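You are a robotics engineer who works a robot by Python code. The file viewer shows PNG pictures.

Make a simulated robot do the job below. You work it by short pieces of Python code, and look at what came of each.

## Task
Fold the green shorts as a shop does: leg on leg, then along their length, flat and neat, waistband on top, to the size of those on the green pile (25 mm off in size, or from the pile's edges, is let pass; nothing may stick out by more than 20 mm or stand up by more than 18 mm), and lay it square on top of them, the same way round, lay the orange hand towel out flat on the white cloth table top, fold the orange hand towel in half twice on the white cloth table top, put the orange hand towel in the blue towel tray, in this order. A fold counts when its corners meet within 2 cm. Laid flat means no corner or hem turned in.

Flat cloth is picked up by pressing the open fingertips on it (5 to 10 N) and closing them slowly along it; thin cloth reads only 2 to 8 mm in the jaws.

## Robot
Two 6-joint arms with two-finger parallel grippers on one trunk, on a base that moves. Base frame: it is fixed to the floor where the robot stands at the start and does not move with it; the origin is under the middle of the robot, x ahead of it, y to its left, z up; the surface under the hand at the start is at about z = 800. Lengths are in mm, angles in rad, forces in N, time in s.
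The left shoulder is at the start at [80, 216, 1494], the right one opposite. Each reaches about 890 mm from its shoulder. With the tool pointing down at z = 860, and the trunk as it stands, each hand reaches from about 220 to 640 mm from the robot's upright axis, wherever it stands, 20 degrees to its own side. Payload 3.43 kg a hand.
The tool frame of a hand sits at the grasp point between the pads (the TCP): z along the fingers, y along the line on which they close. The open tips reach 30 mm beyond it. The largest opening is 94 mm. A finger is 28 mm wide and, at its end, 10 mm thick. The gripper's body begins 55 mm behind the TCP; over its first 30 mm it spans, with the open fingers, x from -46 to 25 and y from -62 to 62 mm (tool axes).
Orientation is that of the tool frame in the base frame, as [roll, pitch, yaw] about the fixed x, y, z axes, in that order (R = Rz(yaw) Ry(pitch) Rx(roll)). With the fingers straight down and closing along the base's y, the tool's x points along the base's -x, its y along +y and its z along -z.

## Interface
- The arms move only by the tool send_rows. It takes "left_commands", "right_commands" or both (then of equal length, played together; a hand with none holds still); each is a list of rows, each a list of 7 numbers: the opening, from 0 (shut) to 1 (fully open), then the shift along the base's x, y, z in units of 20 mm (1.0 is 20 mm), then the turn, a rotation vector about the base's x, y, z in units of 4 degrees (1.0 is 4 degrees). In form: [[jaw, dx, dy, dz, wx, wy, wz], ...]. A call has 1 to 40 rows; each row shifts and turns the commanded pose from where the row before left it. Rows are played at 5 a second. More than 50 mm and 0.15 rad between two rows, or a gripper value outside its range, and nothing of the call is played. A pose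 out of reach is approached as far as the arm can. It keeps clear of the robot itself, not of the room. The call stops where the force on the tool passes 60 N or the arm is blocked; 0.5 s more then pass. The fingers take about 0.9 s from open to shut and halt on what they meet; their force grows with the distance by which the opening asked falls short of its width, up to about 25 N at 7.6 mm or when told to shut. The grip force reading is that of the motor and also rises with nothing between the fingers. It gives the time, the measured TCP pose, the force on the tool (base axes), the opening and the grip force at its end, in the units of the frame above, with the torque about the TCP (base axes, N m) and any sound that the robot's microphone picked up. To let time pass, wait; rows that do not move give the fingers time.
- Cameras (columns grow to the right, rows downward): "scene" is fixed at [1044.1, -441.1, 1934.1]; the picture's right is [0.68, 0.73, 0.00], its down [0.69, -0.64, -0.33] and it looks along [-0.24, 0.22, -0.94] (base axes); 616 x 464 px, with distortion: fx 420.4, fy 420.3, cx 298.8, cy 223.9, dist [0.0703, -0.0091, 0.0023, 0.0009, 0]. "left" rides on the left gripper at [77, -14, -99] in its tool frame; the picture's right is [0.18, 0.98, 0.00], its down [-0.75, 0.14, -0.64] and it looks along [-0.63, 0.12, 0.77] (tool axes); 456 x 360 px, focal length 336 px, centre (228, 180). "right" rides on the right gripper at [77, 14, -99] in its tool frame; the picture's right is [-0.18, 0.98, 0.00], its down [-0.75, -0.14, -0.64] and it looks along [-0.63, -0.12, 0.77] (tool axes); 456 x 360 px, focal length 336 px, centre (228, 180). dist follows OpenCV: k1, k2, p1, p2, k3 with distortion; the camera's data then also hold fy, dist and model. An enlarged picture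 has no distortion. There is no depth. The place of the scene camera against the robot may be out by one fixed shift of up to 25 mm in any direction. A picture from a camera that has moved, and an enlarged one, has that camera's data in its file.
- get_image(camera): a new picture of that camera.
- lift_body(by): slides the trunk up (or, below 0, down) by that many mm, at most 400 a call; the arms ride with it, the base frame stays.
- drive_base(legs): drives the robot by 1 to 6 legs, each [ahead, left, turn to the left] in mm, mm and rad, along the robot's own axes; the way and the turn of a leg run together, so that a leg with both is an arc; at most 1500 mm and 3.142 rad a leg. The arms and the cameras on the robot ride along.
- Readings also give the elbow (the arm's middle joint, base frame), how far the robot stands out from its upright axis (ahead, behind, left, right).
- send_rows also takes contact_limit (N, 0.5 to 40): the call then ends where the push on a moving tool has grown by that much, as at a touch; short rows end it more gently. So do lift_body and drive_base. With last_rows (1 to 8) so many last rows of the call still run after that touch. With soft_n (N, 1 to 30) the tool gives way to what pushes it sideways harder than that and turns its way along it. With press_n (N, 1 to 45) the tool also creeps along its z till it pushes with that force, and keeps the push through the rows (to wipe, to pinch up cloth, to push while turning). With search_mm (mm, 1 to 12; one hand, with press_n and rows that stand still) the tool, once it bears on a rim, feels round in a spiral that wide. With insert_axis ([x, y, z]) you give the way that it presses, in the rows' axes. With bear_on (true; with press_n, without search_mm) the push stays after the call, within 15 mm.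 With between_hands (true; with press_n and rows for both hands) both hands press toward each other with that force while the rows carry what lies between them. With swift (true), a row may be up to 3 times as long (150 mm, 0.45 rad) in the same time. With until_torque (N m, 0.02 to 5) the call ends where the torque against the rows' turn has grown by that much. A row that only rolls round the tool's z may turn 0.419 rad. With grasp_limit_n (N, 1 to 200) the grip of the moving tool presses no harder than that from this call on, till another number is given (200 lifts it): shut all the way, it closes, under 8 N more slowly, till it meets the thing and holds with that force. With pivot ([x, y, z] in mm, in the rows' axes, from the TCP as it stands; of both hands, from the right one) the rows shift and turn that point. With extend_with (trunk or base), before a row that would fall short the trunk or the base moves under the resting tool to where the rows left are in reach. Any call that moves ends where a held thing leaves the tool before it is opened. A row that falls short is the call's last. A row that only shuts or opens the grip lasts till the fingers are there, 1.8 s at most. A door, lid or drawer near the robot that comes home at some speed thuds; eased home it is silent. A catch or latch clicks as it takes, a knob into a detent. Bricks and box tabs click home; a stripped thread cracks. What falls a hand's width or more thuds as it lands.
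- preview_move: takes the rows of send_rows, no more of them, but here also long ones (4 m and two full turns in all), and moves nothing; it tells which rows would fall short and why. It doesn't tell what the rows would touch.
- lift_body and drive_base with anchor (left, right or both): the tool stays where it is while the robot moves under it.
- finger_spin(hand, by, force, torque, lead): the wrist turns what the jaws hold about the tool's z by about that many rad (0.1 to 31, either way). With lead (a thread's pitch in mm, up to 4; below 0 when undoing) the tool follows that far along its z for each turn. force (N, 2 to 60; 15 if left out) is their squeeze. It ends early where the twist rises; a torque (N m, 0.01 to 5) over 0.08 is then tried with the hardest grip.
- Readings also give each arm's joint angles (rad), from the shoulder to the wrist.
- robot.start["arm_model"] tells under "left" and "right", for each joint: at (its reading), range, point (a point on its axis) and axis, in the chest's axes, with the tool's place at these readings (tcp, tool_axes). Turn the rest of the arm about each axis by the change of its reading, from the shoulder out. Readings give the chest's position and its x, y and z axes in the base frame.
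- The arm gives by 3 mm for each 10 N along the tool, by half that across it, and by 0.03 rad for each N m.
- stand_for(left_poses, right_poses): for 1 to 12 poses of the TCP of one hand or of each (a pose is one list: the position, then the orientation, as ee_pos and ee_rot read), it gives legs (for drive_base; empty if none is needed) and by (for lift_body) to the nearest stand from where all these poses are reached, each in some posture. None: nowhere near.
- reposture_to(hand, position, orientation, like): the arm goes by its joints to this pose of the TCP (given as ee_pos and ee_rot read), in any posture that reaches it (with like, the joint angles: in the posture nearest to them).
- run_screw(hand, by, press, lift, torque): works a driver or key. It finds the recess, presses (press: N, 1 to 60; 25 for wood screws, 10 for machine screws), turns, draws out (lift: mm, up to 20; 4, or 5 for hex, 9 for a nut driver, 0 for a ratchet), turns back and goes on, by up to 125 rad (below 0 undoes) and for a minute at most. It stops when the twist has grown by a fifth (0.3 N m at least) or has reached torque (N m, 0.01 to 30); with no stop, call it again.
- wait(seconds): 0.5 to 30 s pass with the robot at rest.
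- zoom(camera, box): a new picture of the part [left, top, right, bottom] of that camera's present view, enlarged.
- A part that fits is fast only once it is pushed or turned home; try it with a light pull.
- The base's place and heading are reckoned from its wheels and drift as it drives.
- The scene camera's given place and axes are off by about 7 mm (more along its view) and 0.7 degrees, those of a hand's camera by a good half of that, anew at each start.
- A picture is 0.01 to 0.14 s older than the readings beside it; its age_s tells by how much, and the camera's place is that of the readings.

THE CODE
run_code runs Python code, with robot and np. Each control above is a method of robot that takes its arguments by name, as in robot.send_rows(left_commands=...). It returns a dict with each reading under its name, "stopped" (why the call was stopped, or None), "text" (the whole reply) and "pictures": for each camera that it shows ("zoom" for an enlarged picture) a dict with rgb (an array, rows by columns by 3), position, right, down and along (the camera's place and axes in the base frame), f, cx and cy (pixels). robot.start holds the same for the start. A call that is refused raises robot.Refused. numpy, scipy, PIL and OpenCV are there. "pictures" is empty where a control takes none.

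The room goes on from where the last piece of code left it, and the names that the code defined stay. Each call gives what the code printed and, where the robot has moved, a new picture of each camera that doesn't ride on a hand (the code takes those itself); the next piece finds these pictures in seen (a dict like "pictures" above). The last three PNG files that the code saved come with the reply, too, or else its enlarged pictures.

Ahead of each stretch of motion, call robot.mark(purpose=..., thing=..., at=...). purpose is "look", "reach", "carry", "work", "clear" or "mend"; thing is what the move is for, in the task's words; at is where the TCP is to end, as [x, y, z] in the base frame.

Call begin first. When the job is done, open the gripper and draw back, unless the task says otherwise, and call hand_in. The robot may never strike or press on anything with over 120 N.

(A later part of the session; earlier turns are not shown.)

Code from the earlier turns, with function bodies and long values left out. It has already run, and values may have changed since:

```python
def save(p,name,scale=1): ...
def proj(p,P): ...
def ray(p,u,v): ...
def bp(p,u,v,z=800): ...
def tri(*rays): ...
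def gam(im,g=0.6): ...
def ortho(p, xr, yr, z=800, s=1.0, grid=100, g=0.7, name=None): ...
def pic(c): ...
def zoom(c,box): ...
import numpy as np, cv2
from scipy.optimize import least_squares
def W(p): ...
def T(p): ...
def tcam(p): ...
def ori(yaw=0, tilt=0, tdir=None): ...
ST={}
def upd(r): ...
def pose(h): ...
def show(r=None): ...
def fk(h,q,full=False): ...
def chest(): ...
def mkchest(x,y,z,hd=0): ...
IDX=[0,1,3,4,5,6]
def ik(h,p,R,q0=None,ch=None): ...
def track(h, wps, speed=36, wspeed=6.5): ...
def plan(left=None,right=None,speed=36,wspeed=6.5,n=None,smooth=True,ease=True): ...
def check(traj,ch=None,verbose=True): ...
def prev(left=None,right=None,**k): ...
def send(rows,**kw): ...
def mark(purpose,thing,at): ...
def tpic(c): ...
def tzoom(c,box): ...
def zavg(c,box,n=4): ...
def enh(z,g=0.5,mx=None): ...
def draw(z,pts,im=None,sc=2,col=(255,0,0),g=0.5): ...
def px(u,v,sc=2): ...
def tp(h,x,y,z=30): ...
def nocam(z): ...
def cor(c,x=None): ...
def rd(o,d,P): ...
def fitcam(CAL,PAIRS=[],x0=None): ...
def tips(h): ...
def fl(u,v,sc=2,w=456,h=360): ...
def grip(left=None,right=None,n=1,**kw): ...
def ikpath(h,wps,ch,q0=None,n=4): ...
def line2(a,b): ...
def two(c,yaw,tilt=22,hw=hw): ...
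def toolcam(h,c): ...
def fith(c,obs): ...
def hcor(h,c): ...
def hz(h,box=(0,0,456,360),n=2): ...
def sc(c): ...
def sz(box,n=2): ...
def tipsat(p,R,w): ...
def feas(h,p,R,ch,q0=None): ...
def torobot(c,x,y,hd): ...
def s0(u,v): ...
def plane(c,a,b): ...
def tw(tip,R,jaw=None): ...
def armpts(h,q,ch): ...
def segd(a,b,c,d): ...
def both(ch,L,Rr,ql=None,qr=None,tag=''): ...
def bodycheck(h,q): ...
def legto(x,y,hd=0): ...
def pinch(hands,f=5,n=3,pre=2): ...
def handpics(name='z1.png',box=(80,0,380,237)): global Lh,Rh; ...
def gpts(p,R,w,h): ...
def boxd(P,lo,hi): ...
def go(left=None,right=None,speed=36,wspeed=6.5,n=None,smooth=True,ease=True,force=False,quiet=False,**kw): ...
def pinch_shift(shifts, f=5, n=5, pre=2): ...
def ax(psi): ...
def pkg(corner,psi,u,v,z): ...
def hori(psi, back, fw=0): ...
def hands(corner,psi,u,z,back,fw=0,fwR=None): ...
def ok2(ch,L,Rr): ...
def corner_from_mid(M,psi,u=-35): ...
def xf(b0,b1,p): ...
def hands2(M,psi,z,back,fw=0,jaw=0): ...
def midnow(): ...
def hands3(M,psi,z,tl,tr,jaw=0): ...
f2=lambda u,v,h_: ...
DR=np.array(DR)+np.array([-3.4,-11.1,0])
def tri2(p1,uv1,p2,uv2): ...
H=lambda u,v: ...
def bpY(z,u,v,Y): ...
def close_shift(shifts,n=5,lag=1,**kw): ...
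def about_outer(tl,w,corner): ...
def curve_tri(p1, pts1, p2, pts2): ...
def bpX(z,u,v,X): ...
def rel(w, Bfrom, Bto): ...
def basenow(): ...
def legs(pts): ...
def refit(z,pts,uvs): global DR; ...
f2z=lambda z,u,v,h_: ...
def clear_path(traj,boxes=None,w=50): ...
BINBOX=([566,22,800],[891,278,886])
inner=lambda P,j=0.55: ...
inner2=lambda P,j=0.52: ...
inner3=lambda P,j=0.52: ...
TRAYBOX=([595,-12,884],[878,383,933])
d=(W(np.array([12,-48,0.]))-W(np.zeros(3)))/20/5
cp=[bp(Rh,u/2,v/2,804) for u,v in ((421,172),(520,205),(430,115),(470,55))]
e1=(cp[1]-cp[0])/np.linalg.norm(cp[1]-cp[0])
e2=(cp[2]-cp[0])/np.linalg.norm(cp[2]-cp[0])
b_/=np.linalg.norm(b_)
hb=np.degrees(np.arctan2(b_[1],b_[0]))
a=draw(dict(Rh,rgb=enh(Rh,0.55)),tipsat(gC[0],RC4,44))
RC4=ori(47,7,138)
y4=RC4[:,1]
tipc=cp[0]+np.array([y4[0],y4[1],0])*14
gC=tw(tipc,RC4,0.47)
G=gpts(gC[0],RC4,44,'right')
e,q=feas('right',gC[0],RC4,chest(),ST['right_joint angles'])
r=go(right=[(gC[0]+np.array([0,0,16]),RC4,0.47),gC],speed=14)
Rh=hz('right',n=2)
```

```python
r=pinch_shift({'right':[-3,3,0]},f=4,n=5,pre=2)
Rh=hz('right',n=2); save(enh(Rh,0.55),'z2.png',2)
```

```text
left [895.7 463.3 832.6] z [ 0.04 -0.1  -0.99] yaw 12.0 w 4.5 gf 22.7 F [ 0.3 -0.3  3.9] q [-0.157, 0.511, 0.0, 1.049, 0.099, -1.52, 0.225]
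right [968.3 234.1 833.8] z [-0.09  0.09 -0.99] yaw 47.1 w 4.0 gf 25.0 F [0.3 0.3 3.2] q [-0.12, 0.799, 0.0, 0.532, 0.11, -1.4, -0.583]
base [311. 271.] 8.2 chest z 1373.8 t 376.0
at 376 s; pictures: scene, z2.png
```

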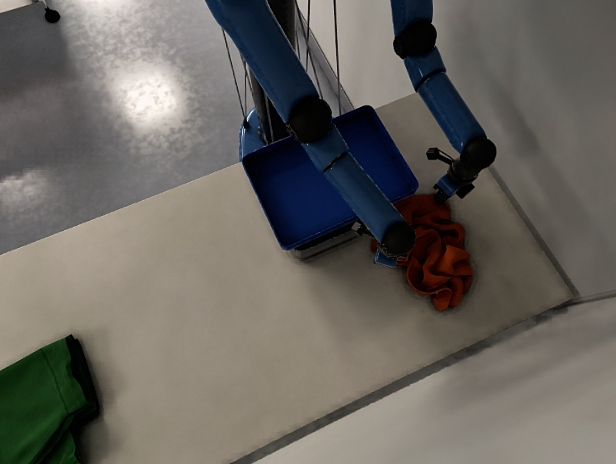

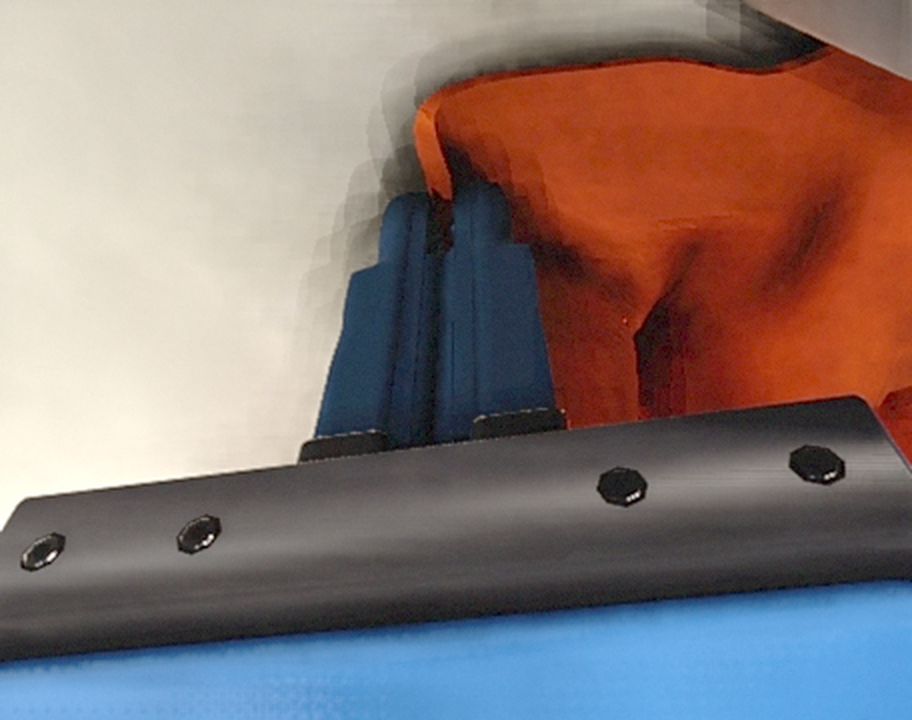

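```python
def oL(al,tilt): return ori(90+al,tilt,al)
def oR(al,tilt): return ori(-90+al,tilt,al)
def pair(X,Yc,z,hw,al,tilt,jaw=0): return tw([X,Yc+hw,z],oL(-al,tilt),jaw), tw([X,Yc-hw,z],oR(al,tilt),jaw)
ql,qr=ST['left_joint angles'],ST['right_joint angles']
ch=mkchest(311,271,1510,8.2)
for s in ((990,300,1130,145,45,35),(1000,290,1300,150,35,58),(1020,290,1400,180,30,68)):
    a,b=pair(*s); ql,qr=both(ch,a[:2],b[:2],ql,qr,tag=str(s)); print('   left max Y',round(max(gpts(a[0],a[1],5,'left')[:,1].max(),np.array(armpts('left',ql,ch))[:,1].max()+50)))
ch=mkchest(300,-280,1510,0)
for s in ((1020,-280,1400,180,30,68),(1100,-280,1390,180,20,75),(1130,-280,1380,180,15,80),(900,-280,1250,180,35,62),(750,-280,1050,180,40,50),(650,-280,900,180,45,40),(600,-280,830,180,45,35)):
    a,b=pair(*s); ql,qr=both(ch,a[:2],b[:2],ql,qr,tag=str(s))
```

```text
(990, 300, 1130, 145, 45, 35) L 0 [-0.06  0.59  1.4   0.45 -1.56  0.8 ] R 0 [ 0.16  0.42  1.68  0.43 -1.64  0.9 ] gap 314 elbow z 1229 1194
   left max Y 590
(1000, 290, 1300, 150, 35, 58) L 0 [-0.02  0.58  1.77  0.61 -1.5   1.07] R 0 [ 0.25  0.45  2.02  0.59 -1.58  1.15] gap 329 elbow z 1227 1200
   left max Y 604
(1020, 290, 1400, 180, 30, 68) L 0 [ 0.03  0.69  1.81  0.64 -1.45  1.17] R 0 [ 0.31  0.58  2.05  0.63 -1.55  1.26] gap 388 elbow z 1255 1228
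   left max Y 629
(1020, -280, 1400, 180, 30, 68) L 0 [ 0.16  0.65  1.9   0.63 -1.48  1.21] R 0 [ 0.16  0.65  1.9   0.63 -1.48  1.21] gap 388 elbow z 1245 1245
(1100, -280, 1390, 180, 20, 75) L 0 [ 0.08  0.68  1.67  0.47 -1.12  1.23] R 0 [ 0.08  0.68  1.67  0.47 -1.12  1.23] gap 380 elbow z 1253 1253
(1130, -280, 1380, 180, 15, 80) L 0 [ 0.05  0.68  1.57  0.39 -0.9   1.26] R 0 [ 0.05  0.68  1.57  0.39 -0.9   1.26] gap 375 elbow z 1251 1251
(900, -280, 1250, 180, 35, 62) L 0 [ 0.23  0.2   2.15  0.72 -1.49  1.01] R 0 [ 0.23  0.2   2.15  0.72 -1.49  1.01] gap 390 elbow z 1163 1163
(750, -280, 1050, 180, 40, 50) L 0 [ 0.33 -0.3   2.13  0.74 -1.36  0.56] R 0 [ 0.33 -0.3   2.13  0.74 -1.36  0.56] gap 386 elbow z 1153 1153
(650, -280, 900, 180, 45, 40) L 0 [ 0.41 -0.46  1.87  0.7  -1.2   0.18] R 0 [ 0.41 -0.46  1.87  0.7  -1.2   0.18] gap 329 elbow z 1169 1169
(600, -280, 830, 180, 45, 35) L 0 [ 0.45 -0.5   1.69  0.67 -1.07  0.05] R 0 [ 0.45 -0.5   1.69  0.67 -1.07  0.05] gap 308 elbow z 1175 1175
at 376 s; pictures: none, as the robot has not moved
```

```python
a,b=pair(985,305,1000,140,48,33)
WLs=[tw([925,458,870],ori(18,10,-65),0),a]; WRs=[tw([980,215,870],ori(30,10,100),0),b]
rows,traj=plan(WLs,WRs,30,6.5,None,True,True); print(clear_path(traj,w=5)); prev(left=WLs,right=WRs,speed=30)
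mark('carry','orange hand towel',a[0]+np.array([0,0,135]))
r=go(left=WLs,right=WRs,speed=30,quiet=True)
r=upd(robot.lift_body(by=135)); show(r)
Lh=hz('left',n=2); Rh=hz('right',n=2)
save(np.hstack([enh(Lh,0.55),enh(Rh,0.55)]),'z1.png',1.5)
zl=sz((340,110,580,340)); save(enh(zl,0.55),'z2.png',1.5)
```

```text
{'left': array([ 21.,  22.,  28.,  41.,  58.,  70.,  74.,  77.,  82.,  85.,  90.,
        96., 101., 107., 113., 120., 124.]), 'right': array([  7.,   6.,  12.,  33.,  46.,  52.,  59.,  68.,  77.,  84.,  84.,
        85.,  87.,  92.,  98., 104., 107.])}
left n 16 maxerr 0.0 at 16 qend [-0.05  0.6   0.    1.4   0.45 -1.63  0.76] maxdq 0.04
right n 16 maxerr 0.0 at 4 qend [ 0.13  0.44  0.    1.68  0.42 -1.7   0.88] maxdq 0.14
16 rows; every row is in reach
left [ 976.3  457.  1156.4] z [ 0.35 -0.41 -0.84] yaw 41.6 w 4.4 gf 22.4 F [ 0.6 -0.9 -0.1] q [-0.052, 0.611, 0.0, 1.386, 0.454, -1.628, 0.749]
right [ 974.   154.3 1156.6] z [ 0.35  0.41 -0.84] yaw -41.9 w 3.9 gf 25.6 F [-0.2  0.2 -0.6] q [0.133, 0.442, 0.0, 1.674, 0.421, -1.703, 0.881]
base [311. 271.] 8.2 chest z 1507.7 t 382.6
at 384 s; pictures: scene, z1.png, z2.png
```

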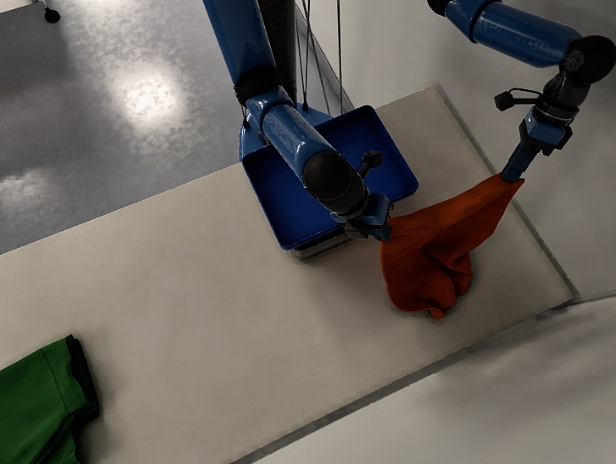

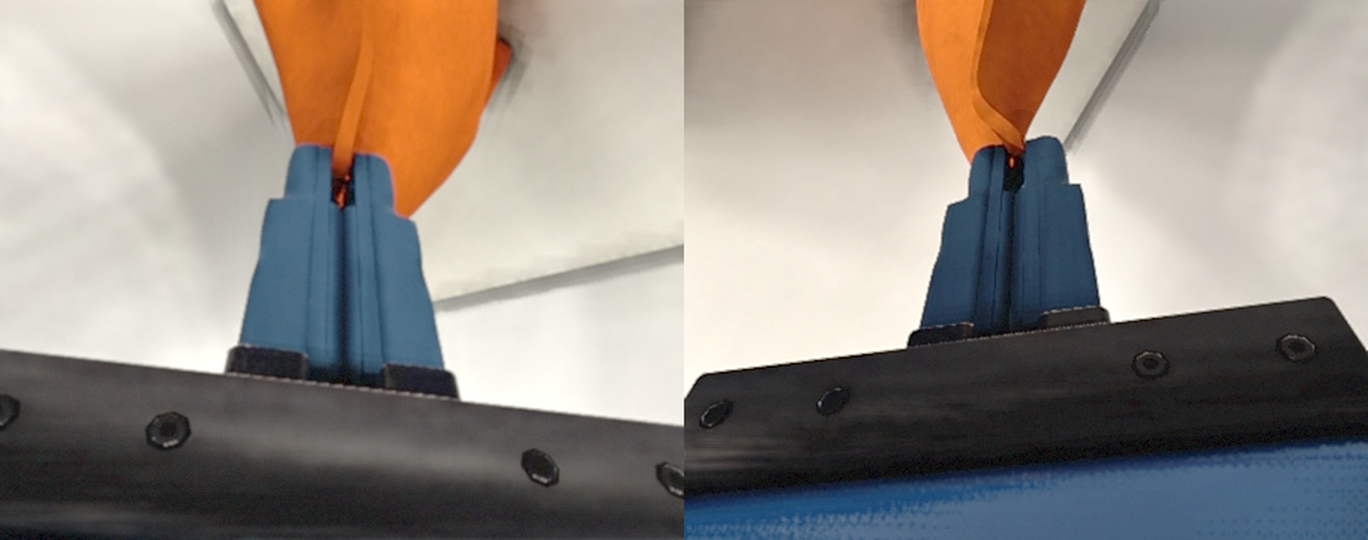

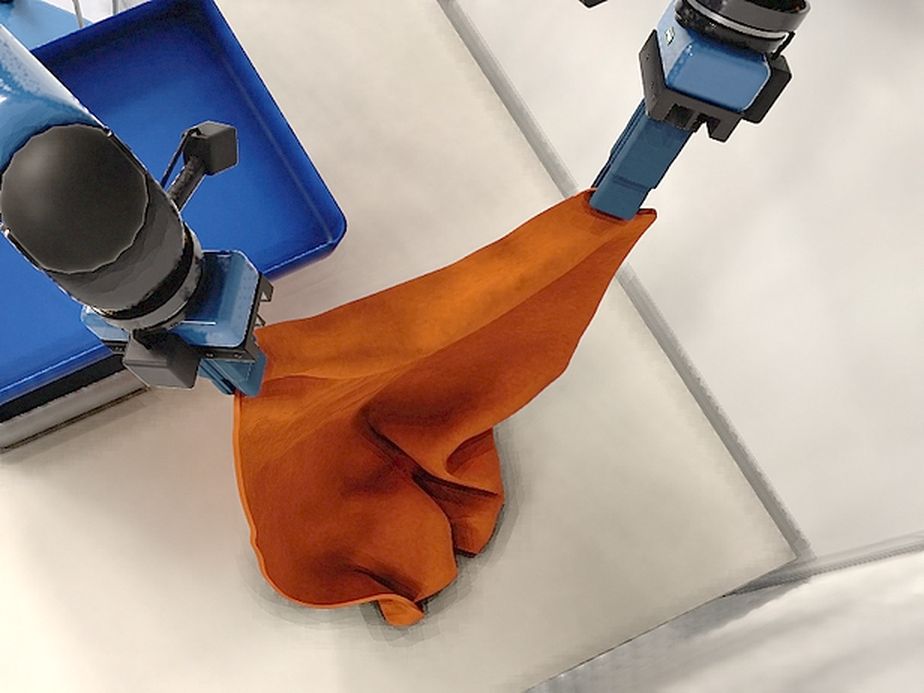

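```python
a,b=pair(1020,290,1345,142,35,62)
mark('carry','orange hand towel',a[0])
r=go(left=[a],right=[b],speed=32)
Lh=hz('left',n=2); Rh=hz('right',n=2)
save(np.hstack([enh(Lh,0.55),enh(Rh,0.55)]),'z1.png',1.5)
zl=sz((376,90,616,340)); save(enh(zl,0.55),'z2.png',2)
```

```text
left [ 998.7  449.6 1361.1] z [ 0.73 -0.5  -0.47] yaw 55.7 w 4.2 gf 21.7 F [ 0.4  0.3 -0.6] q [-0.021, 0.66, 0.0, 1.756, 0.625, -1.48, 1.117]
right [ 997.1  133.5 1359.8] z [ 0.73  0.51 -0.47] yaw -54.9 w 3.9 gf 24.9 F [ 0.1  0.4 -0.2] q [0.227, 0.538, 0.0, 2.002, 0.602, -1.569, 1.197]
base [311. 271.] 8.2 chest z 1507.8 t 385.7
at 387 s; pictures: scene, z1.png, z2.png
```

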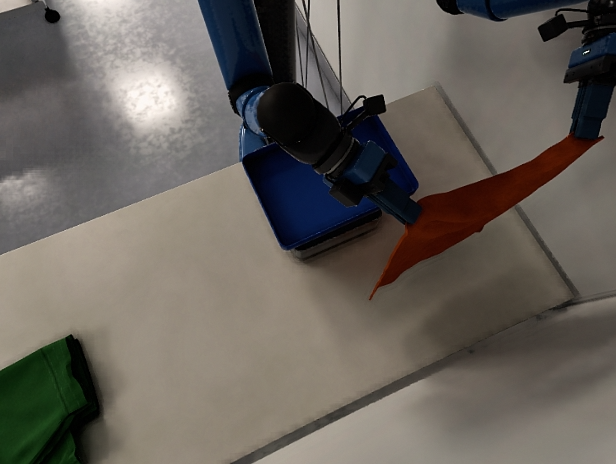

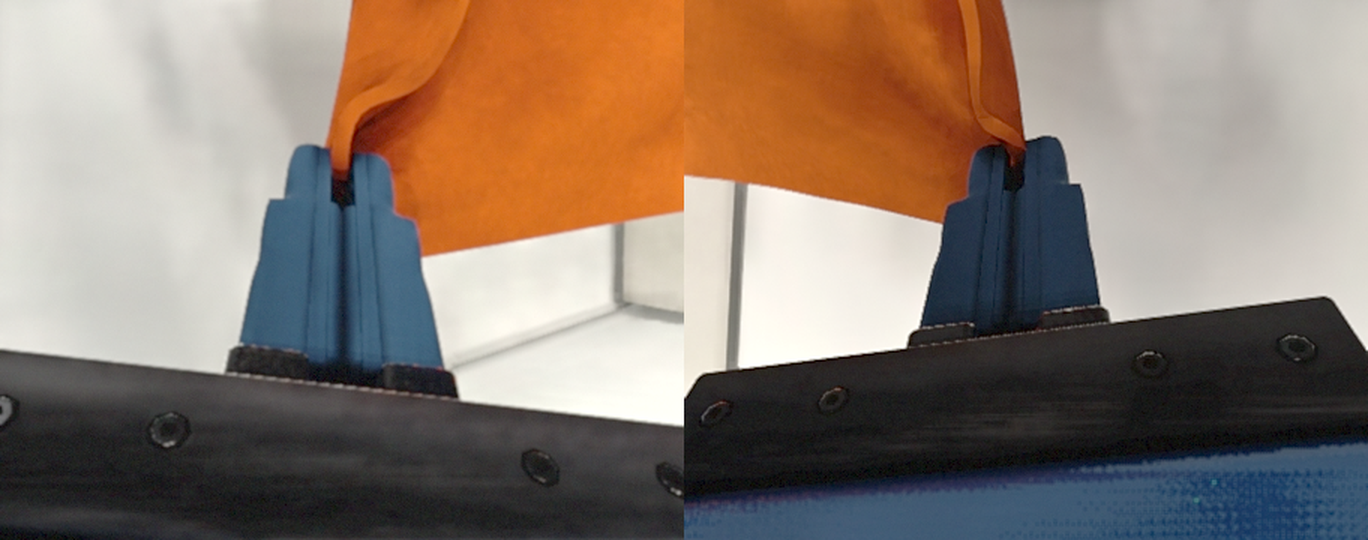

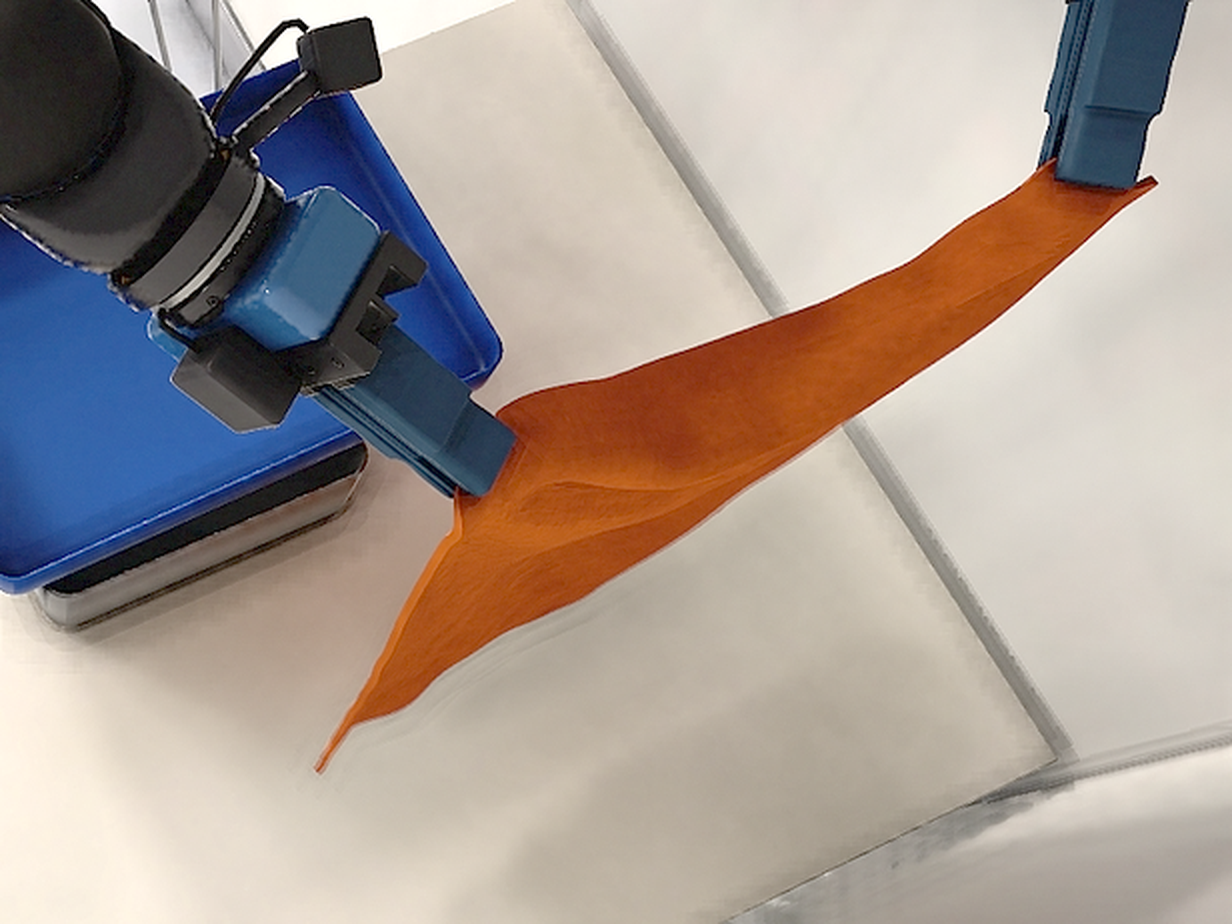

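```python
mark('carry','orange hand towel',[1005,-130,1360])
r=upd(robot.drive_base(legs=legs([(300,-205,1)]))); show(r)
Lh=hz('left',n=1); Rh=hz('right',n=1)
save(np.hstack([enh(Lh,0.55),enh(Rh,0.55)]),'z1.png',1.5)
```

```text
left [1005.2 -104.1 1359.4] z [ 0.67 -0.58 -0.47] yaw 49.6 w 4.2 gf 22.2 F [-0.1 -0.1 -0.9] q [-0.021, 0.66, 0.0, 1.756, 0.625, -1.48, 1.117]
right [ 969.  -418.5 1360.9] z [ 0.78  0.42 -0.46] yaw -61.4 w 3.9 gf 25.1 F [-1.2  1.  -0.4] q [0.229, 0.536, 0.0, 2.0, 0.606, -1.566, 1.197]
base [ 304. -208.] 1.2 chest z 1508.2 t 390.4
at 391 s; pictures: scene, z1.png
```

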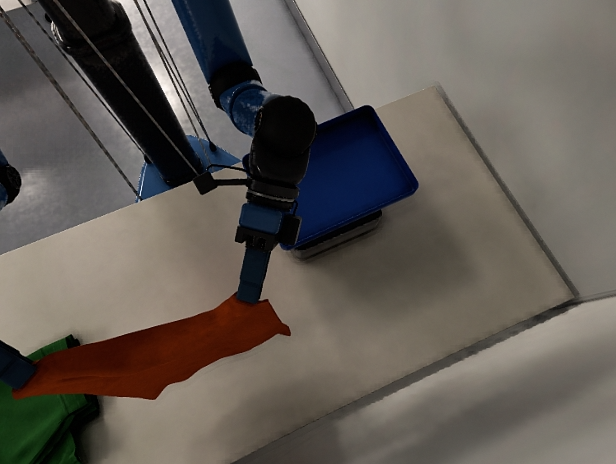

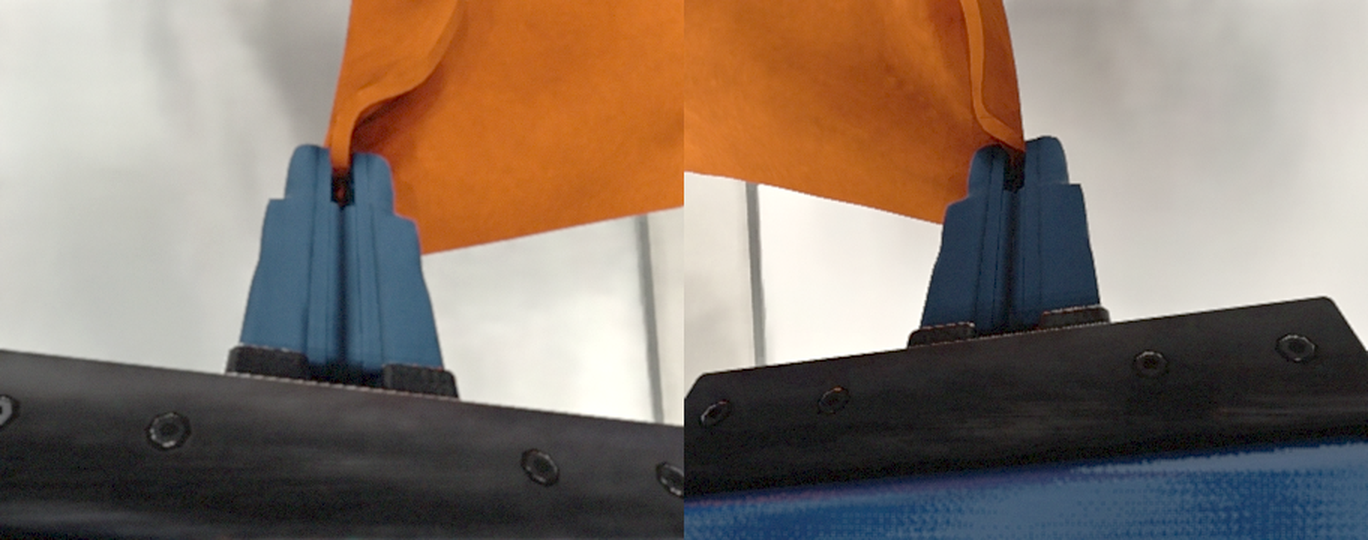

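```python
Yc=-298
S1=[(1085,Yc+15,1345,142,25,70),(1125,Yc,1325,142,22,72)]
S2=[(1045,Yc,1275,142,28,66),(945,Yc,1195,142,33,60),(820,Yc,1060,142,38,50),(715,Yc,935,142,42,42)]
S3=[(620,Yc,838,142,45,35),(577,Yc,812,142,45,32)]
mk=lambda S:([pair(*s)[0] for s in S],[pair(*s)[1] for s in S])
WLs,WRs=mk(S1+S2+S3); rows,traj=plan(WLs,WRs,36,6.5,None,True,True); print(clear_path(traj,w=5)); prev(left=WLs,right=WRs)
```

```text
{'left': array([405., 405., 405., 407., 404., 391., 371., 346., 321., 296., 272.,
       250., 227., 204., 181., 159., 136., 112.,  89.,  68.,  51.,  38.,
        29.,  24.,  40.,  59.,  69.]), 'right': array([566., 571., 580., 580., 579., 570., 560., 549., 537., 522., 504.,
       489., 474., 462., 452., 441., 432., 424., 418., 412., 404., 397.,
       392., 389., 390., 393., 395.])}
left n 26 maxerr 0.0 at 21 qend [-0.64 -0.5   0.    1.66  0.16 -0.62  1.29] maxdq 0.14
right n 26 maxerr 0.0 at 6 qend [ 0.85 -0.47  0.    1.64  0.59 -1.25 -0.25] maxdq 0.13
26 rows; right hand would fall short: row 21, 22, 23, 24, 25, 26 (row 21: the arm would meet the robot's body; short by 35.0 mm and 0.035 rad; no clear posture reaches the last pose from here; it does with the base 100.0 mm ahead and 0.0 to the left; it does with the tool turned by [-0.227, 0.471, 0.0] rad about the base axes; with extend_with the robot looks for a place from which the rows are in reach)
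at 393 s; pictures: scene
```

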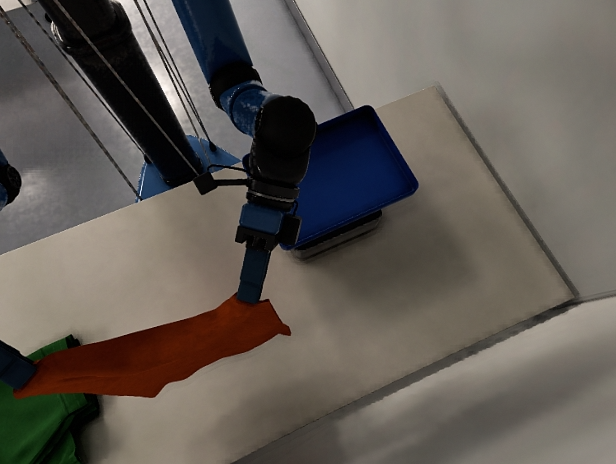

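```python
Yc=-283
S1=[(1085,Yc+5,1345,142,25,70),(1125,Yc,1325,142,22,72)]
S2=[(1045,Yc,1275,142,25,66),(945,Yc,1195,142,27,57),(820,Yc,1060,142,28,42),(715,Yc,935,142,30,32)]
S3=[(620,Yc,838,142,30,26),(577,Yc,812,142,30,24)]
WLs,WRs=mk(S1+S2+S3); rows,traj=plan(WLs,WRs,36,6.5,None,True,True); print(clear_path(traj,w=5)['left']); prev(left=WLs,right=WRs)
```

```text
[405. 405. 405. 406. 403. 389. 367. 343. 318. 295. 274. 254. 233. 211.
 190. 169. 147. 124. 102.  80.  61.  46.  40.  42.  55.  68.  75.]
left n 26 maxerr 0.0 at 21 qend [-0.75 -0.47  0.    1.7  -0.11 -0.82  1.83] maxdq 0.14
right n 26 maxerr 0.0 at 21 qend [ 0.49 -0.56  0.    1.74  0.42 -0.98  0.39] maxdq 0.13
26 rows; right hand would fall short: row 23, 24, 25, 26 (row 23: the arm would meet the robot's body; short by 34.0 mm and 0.035 rad; no clear posture reaches the last pose from here; it does with the base 100.0 mm ahead and 0.0 to the left; it does with the tool turned by [-0.052, 0.262, 0.0] rad about the base axes; with extend_with the robot looks for a place from which the rows are in reach)
at 394 s; pictures: scene
```

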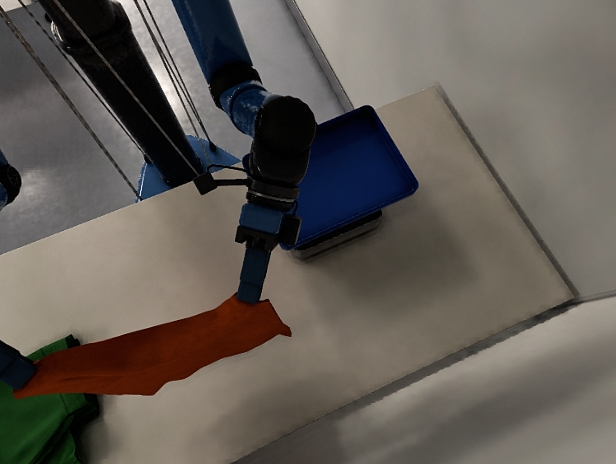

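```python
def pair2(X,Yc,z,hw,alL,alR,tilt,jaw=0): return tw([X,Yc+hw,z],oL(-alL,tilt),jaw), tw([X,Yc-hw,z],oR(alR,tilt),jaw)
mk=lambda S:([pair2(*s)[0] for s in S],[pair2(*s)[1] for s in S])
Yc=-257
S1=[(1085,Yc,1345,142,25,25,70),(1125,Yc,1325,142,22,22,72)]
S2=[(1045,Yc,1275,142,22,25,66),(945,Yc,1195,142,20,27,57),(820,Yc,1060,142,18,28,42),(715,Yc,935,142,15,28,30)]
S3=[(620,Yc,838,142,18,28,24),(577,Yc,812,142,25,28,22)]
WLs,WRs=mk(S1+S2+S3); rows,traj=plan(WLs,WRs,36,6.5,None,True,True); print(clear_path(traj,w=5)['left']); prev(left=WLs,right=WRs)
```

```text
[405. 405. 404. 403. 400. 385. 363. 339. 315. 292. 272. 252. 231. 210.
 187. 163. 141. 120. 100.  79.  59.  42.  33.  39.  46.  51.  55.]
left n 26 maxerr 0.0 at 21 qend [-0.66 -0.49  0.    1.72 -0.1  -0.86  1.82] maxdq 0.13
right n 26 maxerr 0.0 at 23 qend [ 0.2  -0.58  0.    1.76  0.3  -0.89  0.75] maxdq 0.13
26 rows; every row is in reach
at 394 s; pictures: scene
```

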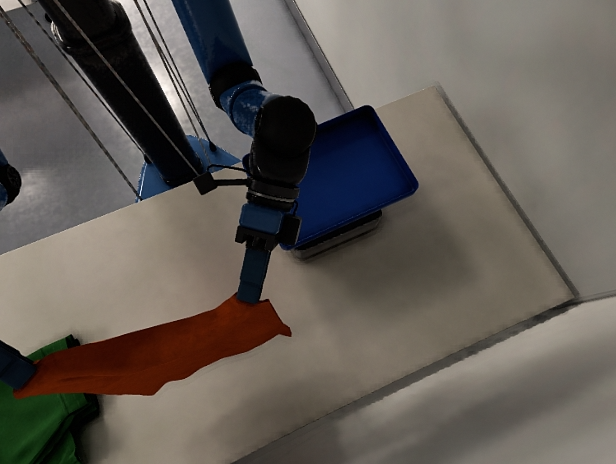

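```python
mark('work','orange hand towel (lay it out flat)',pair2(*S2[-1])[0][0])
WLs,WRs=mk(S1); r=go(left=WLs,right=WRs,speed=22,quiet=True)
WLs,WRs=mk(S2); r=go(left=WLs,right=WRs,speed=30)
zl=sz((90,170,380,440)); save(enh(zl,0.6),'z2.png',2)
```

```text
left [ 701.  -111.3  959.9] z [ 0.49 -0.13 -0.86] yaw 75.1 w 4.1 gf 21.7 F [-0.6  0.3  0.7] q [-0.421, -0.314, 0.0, 1.953, -0.07, -1.117, 1.716]
right [ 697.9 -407.1  959.3] z [ 0.44  0.23 -0.87] yaw -61.9 w 4.0 gf 25.2 F [-0.2  0.3  0.2] q [0.175, -0.374, 0.0, 1.998, 0.319, -1.208, 0.885]
base [ 304. -208.] 1.2 chest z 1507.7 t 400.9
at 401 s; pictures: scene, z2.png
```

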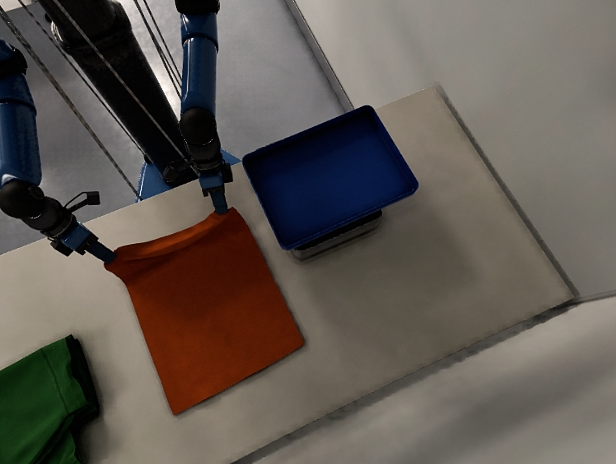

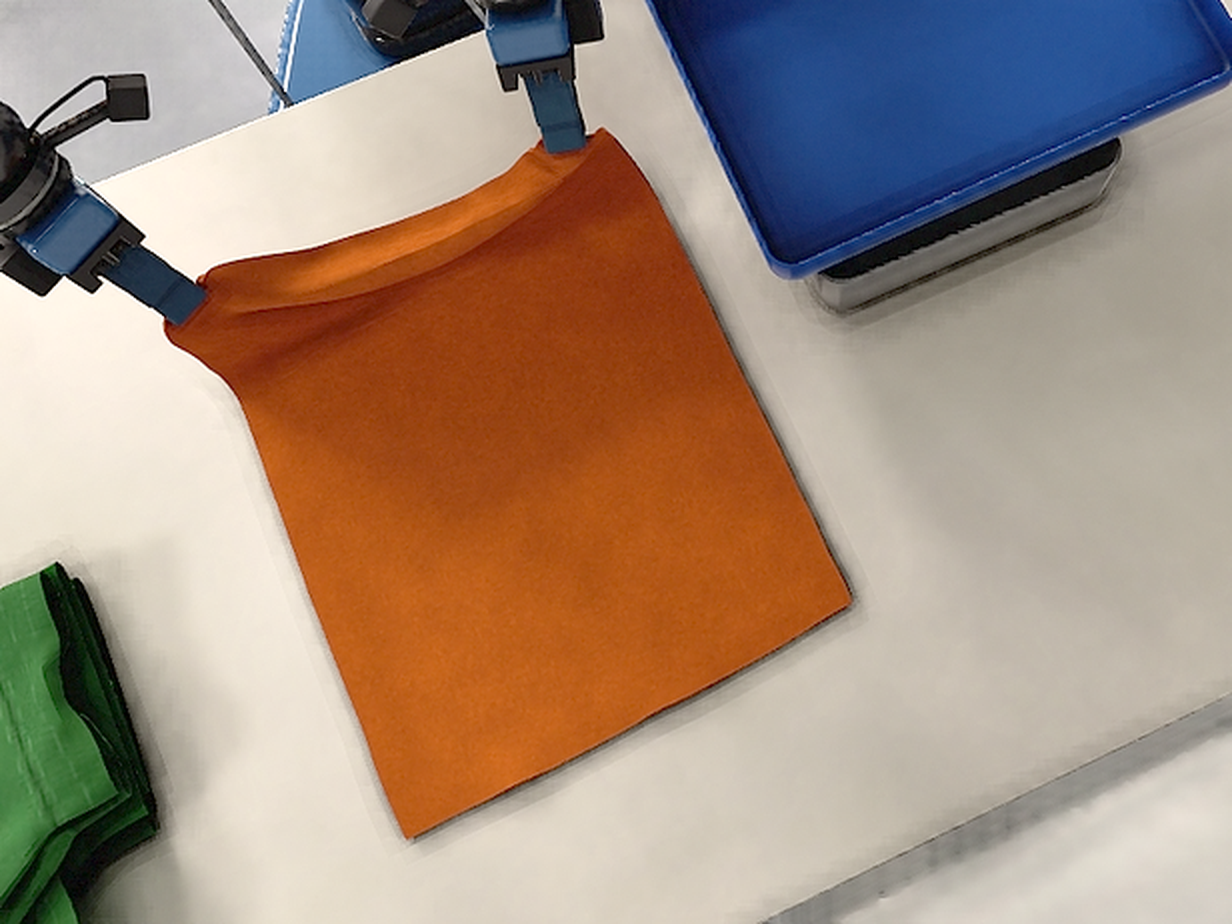

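```python
tl_,tr_=np.array(tips('left')),np.array(tips('right'))
print(np.round(proj(zl,tl_)*2).tolist(),np.round(proj(zl,tr_)*2).tolist())
z1_=sz((200,185,250,230),2); a=draw(dict(z1_,rgb=enh(z1_,0.6)),tl_)
z2_=sz((80,230,130,275),2); b=draw(dict(z2_,rgb=enh(z2_,0.6)),tr_)
save(np.hstack([np.array(a),np.array(b)]),'z1.png',0.6)
print(np.round(proj(z1_,tl_)*2*0.6).tolist(),np.round(proj(z2_,tr_)*2*0.6+[739.2,0]).tolist())
print([f2z(zl,u,v,803) for u,v in ((410,838),(851,601),(300,570),(740,355))])
```

```text
[[576.0, 136.0], [576.0, 144.0], [537.0, 142.0], [537.0, 150.0], [576.0, 126.0], [576.0, 118.0], [537.0, 132.0], [537.0, 124.0]] [[154.0, 302.0], [149.0, 297.0], [183.0, 271.0], [178.0, 267.0], [161.0, 309.0], [166.0, 314.0], [190.0, 278.0], [196.0, 282.0]]
[[368.0, 298.0], [369.0, 325.0], [230.0, 320.0], [230.0, 347.0], [367.0, 261.0], [367.0, 235.0], [231.0, 283.0], [231.0, 256.0]] [[1061.0, 338.0], [1043.0, 320.0], [1165.0, 228.0], [1146.0, 211.0], [1086.0, 362.0], [1104.0, 380.0], [1190.0, 250.0], [1208.0, 267.0]]
[array([1107., -403.,  803.]), array([1092.,  -56.,  803.]), array([ 901., -416.,  803.]), array([889., -56., 803.])]
at 401 s; pictures: z1.png
```

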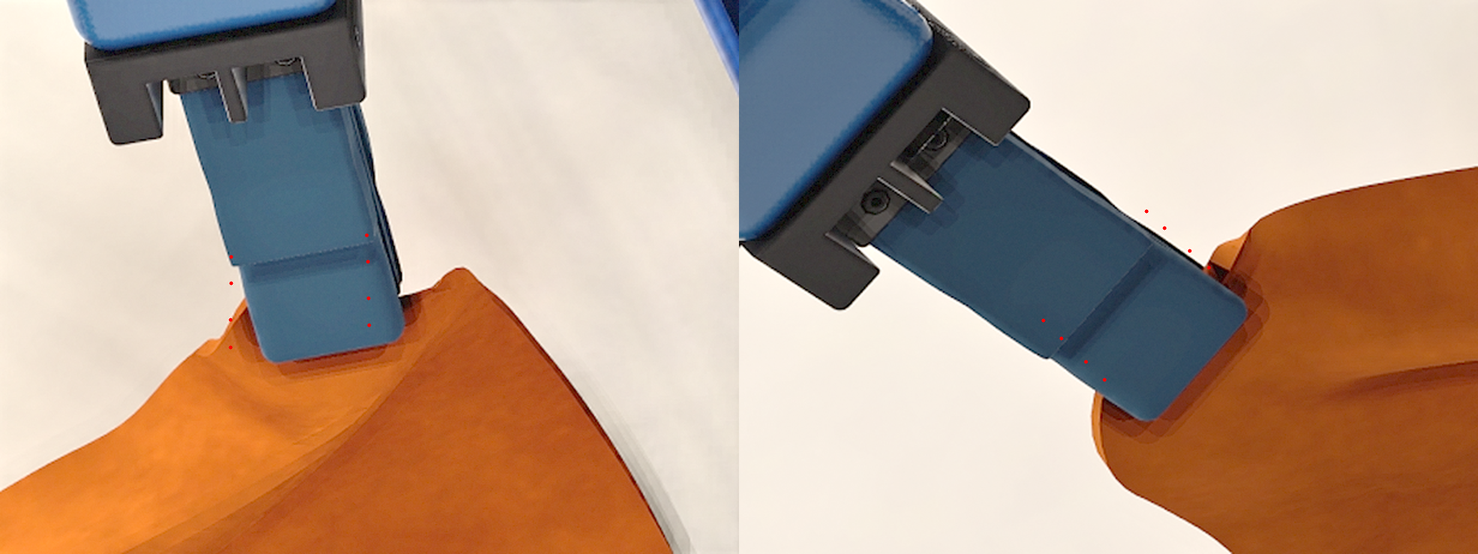

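```python
pts=[tl_[1],tl_[3],tr_[5],tr_[7]]
f=lambda d:np.r_[(proj(z1_,np.array(pts[:2])-[d[0],d[1],0])*1.2-[[404,340],[264,364]]).ravel(),(proj(z2_,np.array(pts[2:])-[d[0],d[1],0])*1.2+[739.2,0]-[[1148,425],[1252,308]]).ravel()]
s=least_squares(f,[0,0]); print(s.x,s.fun.round()); DR=DR+np.array([s.x[0],s.x[1],0]); print(DR)
zl=sz((90,170,380,440))
print('towel',[f2z(zl,u,v,803) for u,v in ((410,838),(851,601),(300,570),(740,355))])
print('tray',[f2z(zl,u,v,932) for u,v in ((648,5),(765,255),(800,268),(1200,85))],'table edge',[f2z(zl,u,v,799.5) for u,v in ((100,182),(470,38))])
```

```text
[-9.069745   -5.01650221] [  5.  14.   6.  12.  -5. -14.  -5. -10.]
[  2.25329443 -11.7466245    0.        ]
towel [array([1098., -408.,  803.]), array([1083.,  -61.,  803.]), array([ 892., -421.,  803.]), array([880., -61., 803.])]
tray [array([638., -21., 932.]), array([852., -21., 932.]), array([871.,  -3., 932.]), array([867., 319., 932.])] table edge [array([ 531., -475.,  800.]), array([ 537., -158.,  800.])]
at 401 s; pictures: 1006_zoom.png, 1007_zoom.png
```

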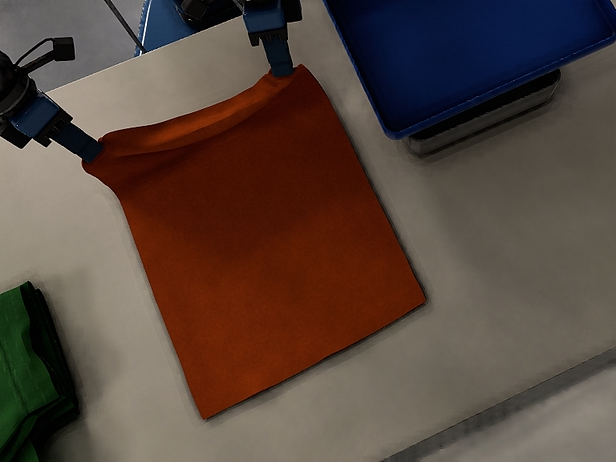

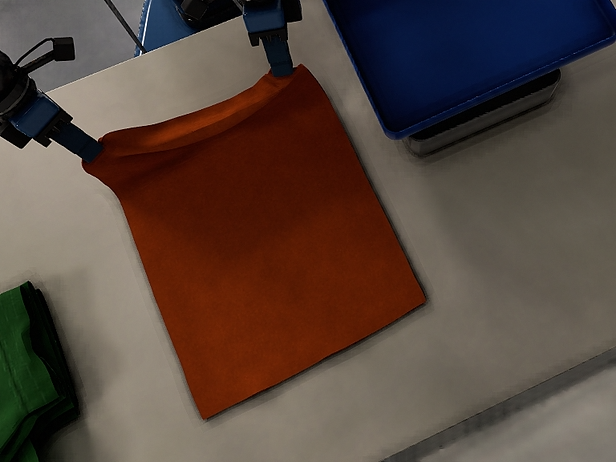

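```python
TRAYBOX=([588,-22,884],[872,374,933]); BINBOX=([560,13,800],[886,270,886])
S3=[(625,-270,845,152,12,14,24),(580,-272,812,158,20,14,20)]
WLs,WRs=mk(S3); rows,traj=plan(WLs,WRs,24,6.5,None,True,True); print(clear_path(traj,w=5)['left']); prev(left=WLs,right=WRs,speed=24)
```

```text
[49. 44. 35. 29. 30. 36. 40. 41. 42. 43.]
left n 9 maxerr 0.0 at 6 qend [-0.68 -0.47  0.    1.72 -0.13 -0.92  1.93] maxdq 0.07
right n 9 maxerr 0.0 at 6 qend [ 0.27 -0.57  0.    1.77  0.21 -0.9   0.98] maxdq 0.05
9 rows; every row is in reach
at 401 s; pictures: scene
```

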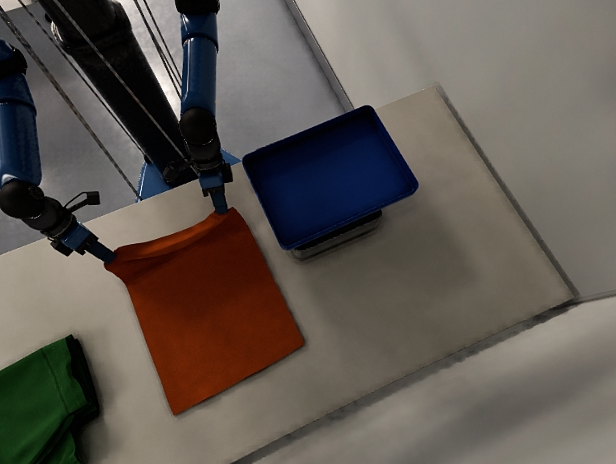

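```python
S3=[(622,-270,845,152,12,14,24),(574,-272,812,157,20,14,19)]
WLs,WRs=mk(S3)
mark('work','orange hand towel (lay it out flat)',WLs[-1][0])
r=go(left=WLs,right=WRs,speed=22)
zl=sz((70,160,350,420)); save(enh(zl,0.6),'z2.png',2)
Lh=hz('left',n=1); Rh=hz('right',n=1)
save(np.hstack([enh(Lh,0.55),enh(Rh,0.55)]),'z1.png',1.5)
```

```text
left [ 565.9 -111.3  841.6] z [ 0.3  -0.11 -0.95] yaw 69.8 w 4.1 gf 21.6 F [-0.9 -1.3 -0.3] q [-0.689, -0.471, 0.0, 1.728, -0.122, -0.948, 1.936]
right [ 568.  -433.   842.3] z [ 0.32  0.08 -0.94] yaw -76.2 w 4.1 gf 24.3 F [0.5 1.4 0.8] q [0.265, -0.578, 0.0, 1.784, 0.197, -0.918, 0.993]
base [ 304. -208.] 1.2 chest z 1507.7 t 403.6
at 404 s; pictures: scene, z2.png, z1.png
```

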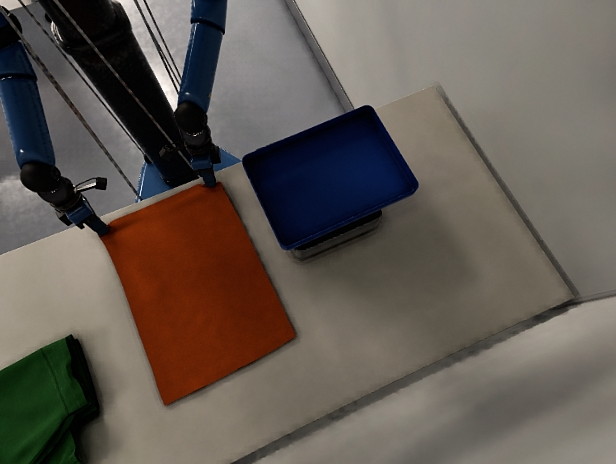

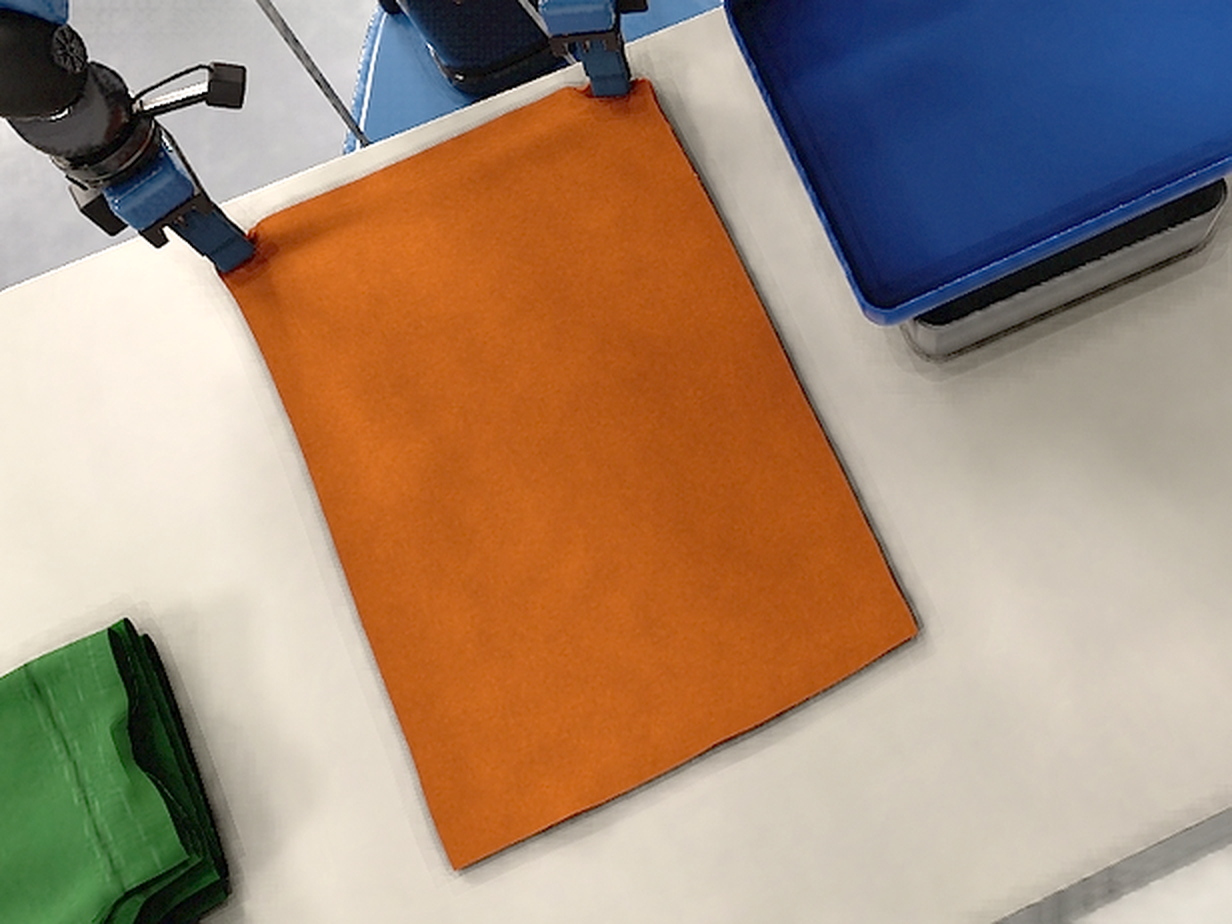

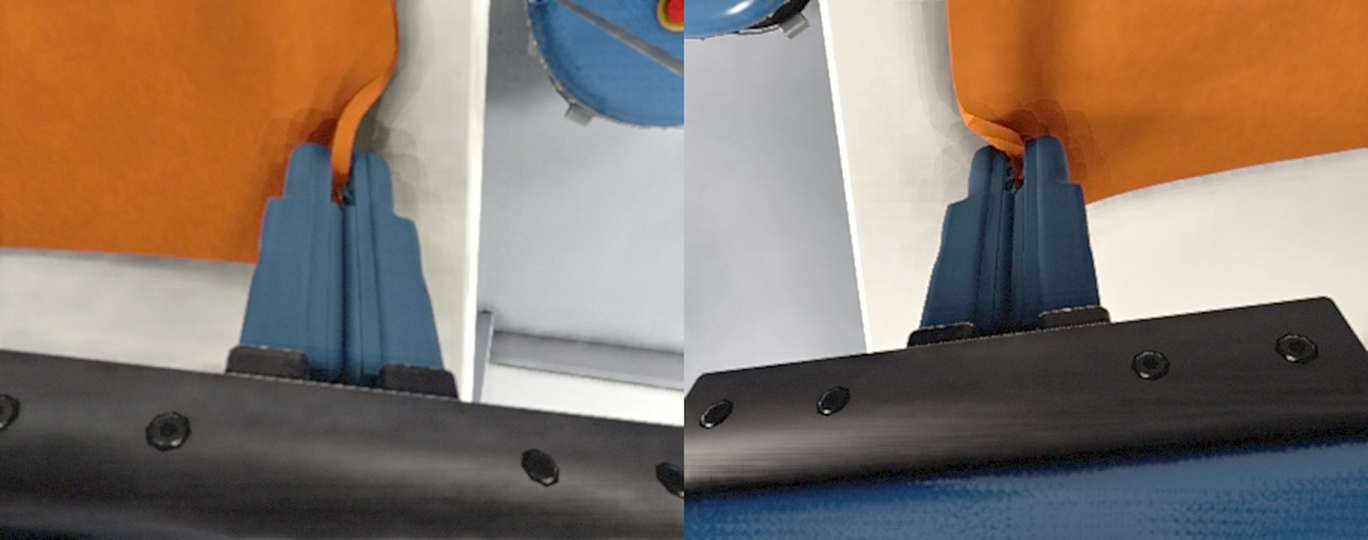

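```python
pl,Rl_=pose('left'); pr,Rr_=pose('right')
mark('clear','orange hand towel',pl+np.array([10,-10,110]))
r=go(left=[(pl+np.array([0,-1,3.]),Rl_,0.5)],right=[(pr+np.array([0,1,3.]),Rr_,0.5)],n=3,quiet=True)
a=tw([585,-135,925],oL(-15,12),0.47); b=tw([585,-420,925],oR(14,12),0.47)
r=go(left=[(pl+np.array([-4,-1,40.]),Rl_,0.5),a],right=[(pr+np.array([-4,1,40.]),Rr_,0.5),b],speed=26)
zl=sz((70,160,350,420),3); save(enh(zl,0.6),'z2.png',2)
ortho(dict(zl,rgb=enh(zl,0.6)),(500,1120),(-500,0),803,1.6,grid=50,g=1,name='o.png')
```

```text
left n 6 maxerr 0.0 at 3 qend [-0.72 -0.41  0.    2.08 -0.09 -1.48  2.  ] maxdq 0.13
right n 6 maxerr 0.0 at 4 qend [ 0.1  -0.59  0.    2.18  0.07 -1.39  1.25] maxdq 0.12
Traceback (most recent call last):
  File "code189", line 5, in <module>
    r=go(left=[(pl+np.array([-4,-1,40.]),Rl_,0.5),a],right=[(pr+np.array([-4,1,40.]),Rr_,0.5),b],speed=26)
  File "code73", line 7, in go
    check(traj); raise RuntimeError('nothing moved: '+t[:700])
                 ^^^^^^^^^^^^^^^^^^^^^^^^^^^^^^^^^^^^^^^^^^^^^
RuntimeError: nothing moved: right hand would fall short: row 2 (row 2: the arm would meet the robot's body; short by 10.0 mm and 0.0 rad; another posture of the arm reaches the last pose; with extend_with the robot looks for a place from which the rows are in reach)
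at 405 s; pictures: scene
```

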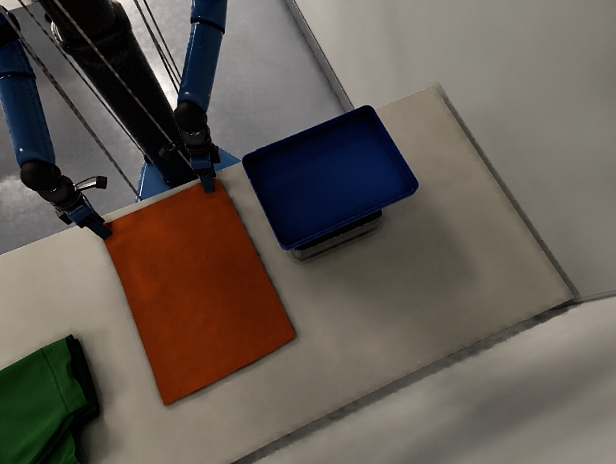

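```python
WLs=[tw([573,-117,850],oL(-18,13),0.5),tw([590,-135,925],oL(-15,10),0.47)]
WRs=[tw([575,-428,850],oR(12,11),0.5),tw([595,-415,925],oR(10,8),0.47)]
r=go(left=WLs,right=WRs,speed=26)
zl=sz((70,160,350,420),3); save(enh(zl,0.6),'z2.png',2)
ortho(dict(zl,rgb=enh(zl,0.6)),(500,1120),(-500,0),803,1.6,grid=50,g=1,name='o.png')
```

```text
left [ 583.9 -133.1  955.1] z [ 0.16 -0.04 -0.99] yaw 74.8 w 44.3 gf 0.0 F [-0.1  0.1  0.2] q [-0.688, -0.382, 0.0, 2.066, -0.068, -1.525, 1.963]
right [ 590.1 -416.3  957. ] z [ 0.14  0.02 -0.99] yaw -80.3 w 59.0 gf 0.0 F [ 0.1 -0.8  0.7] q [0.023, -0.517, 0.0, 2.155, 0.026, -1.497, 1.405]
base [ 304. -208.] 1.2 chest z 1507.7 t 407.3
at 408 s; pictures: scene, z2.png, o.png
```

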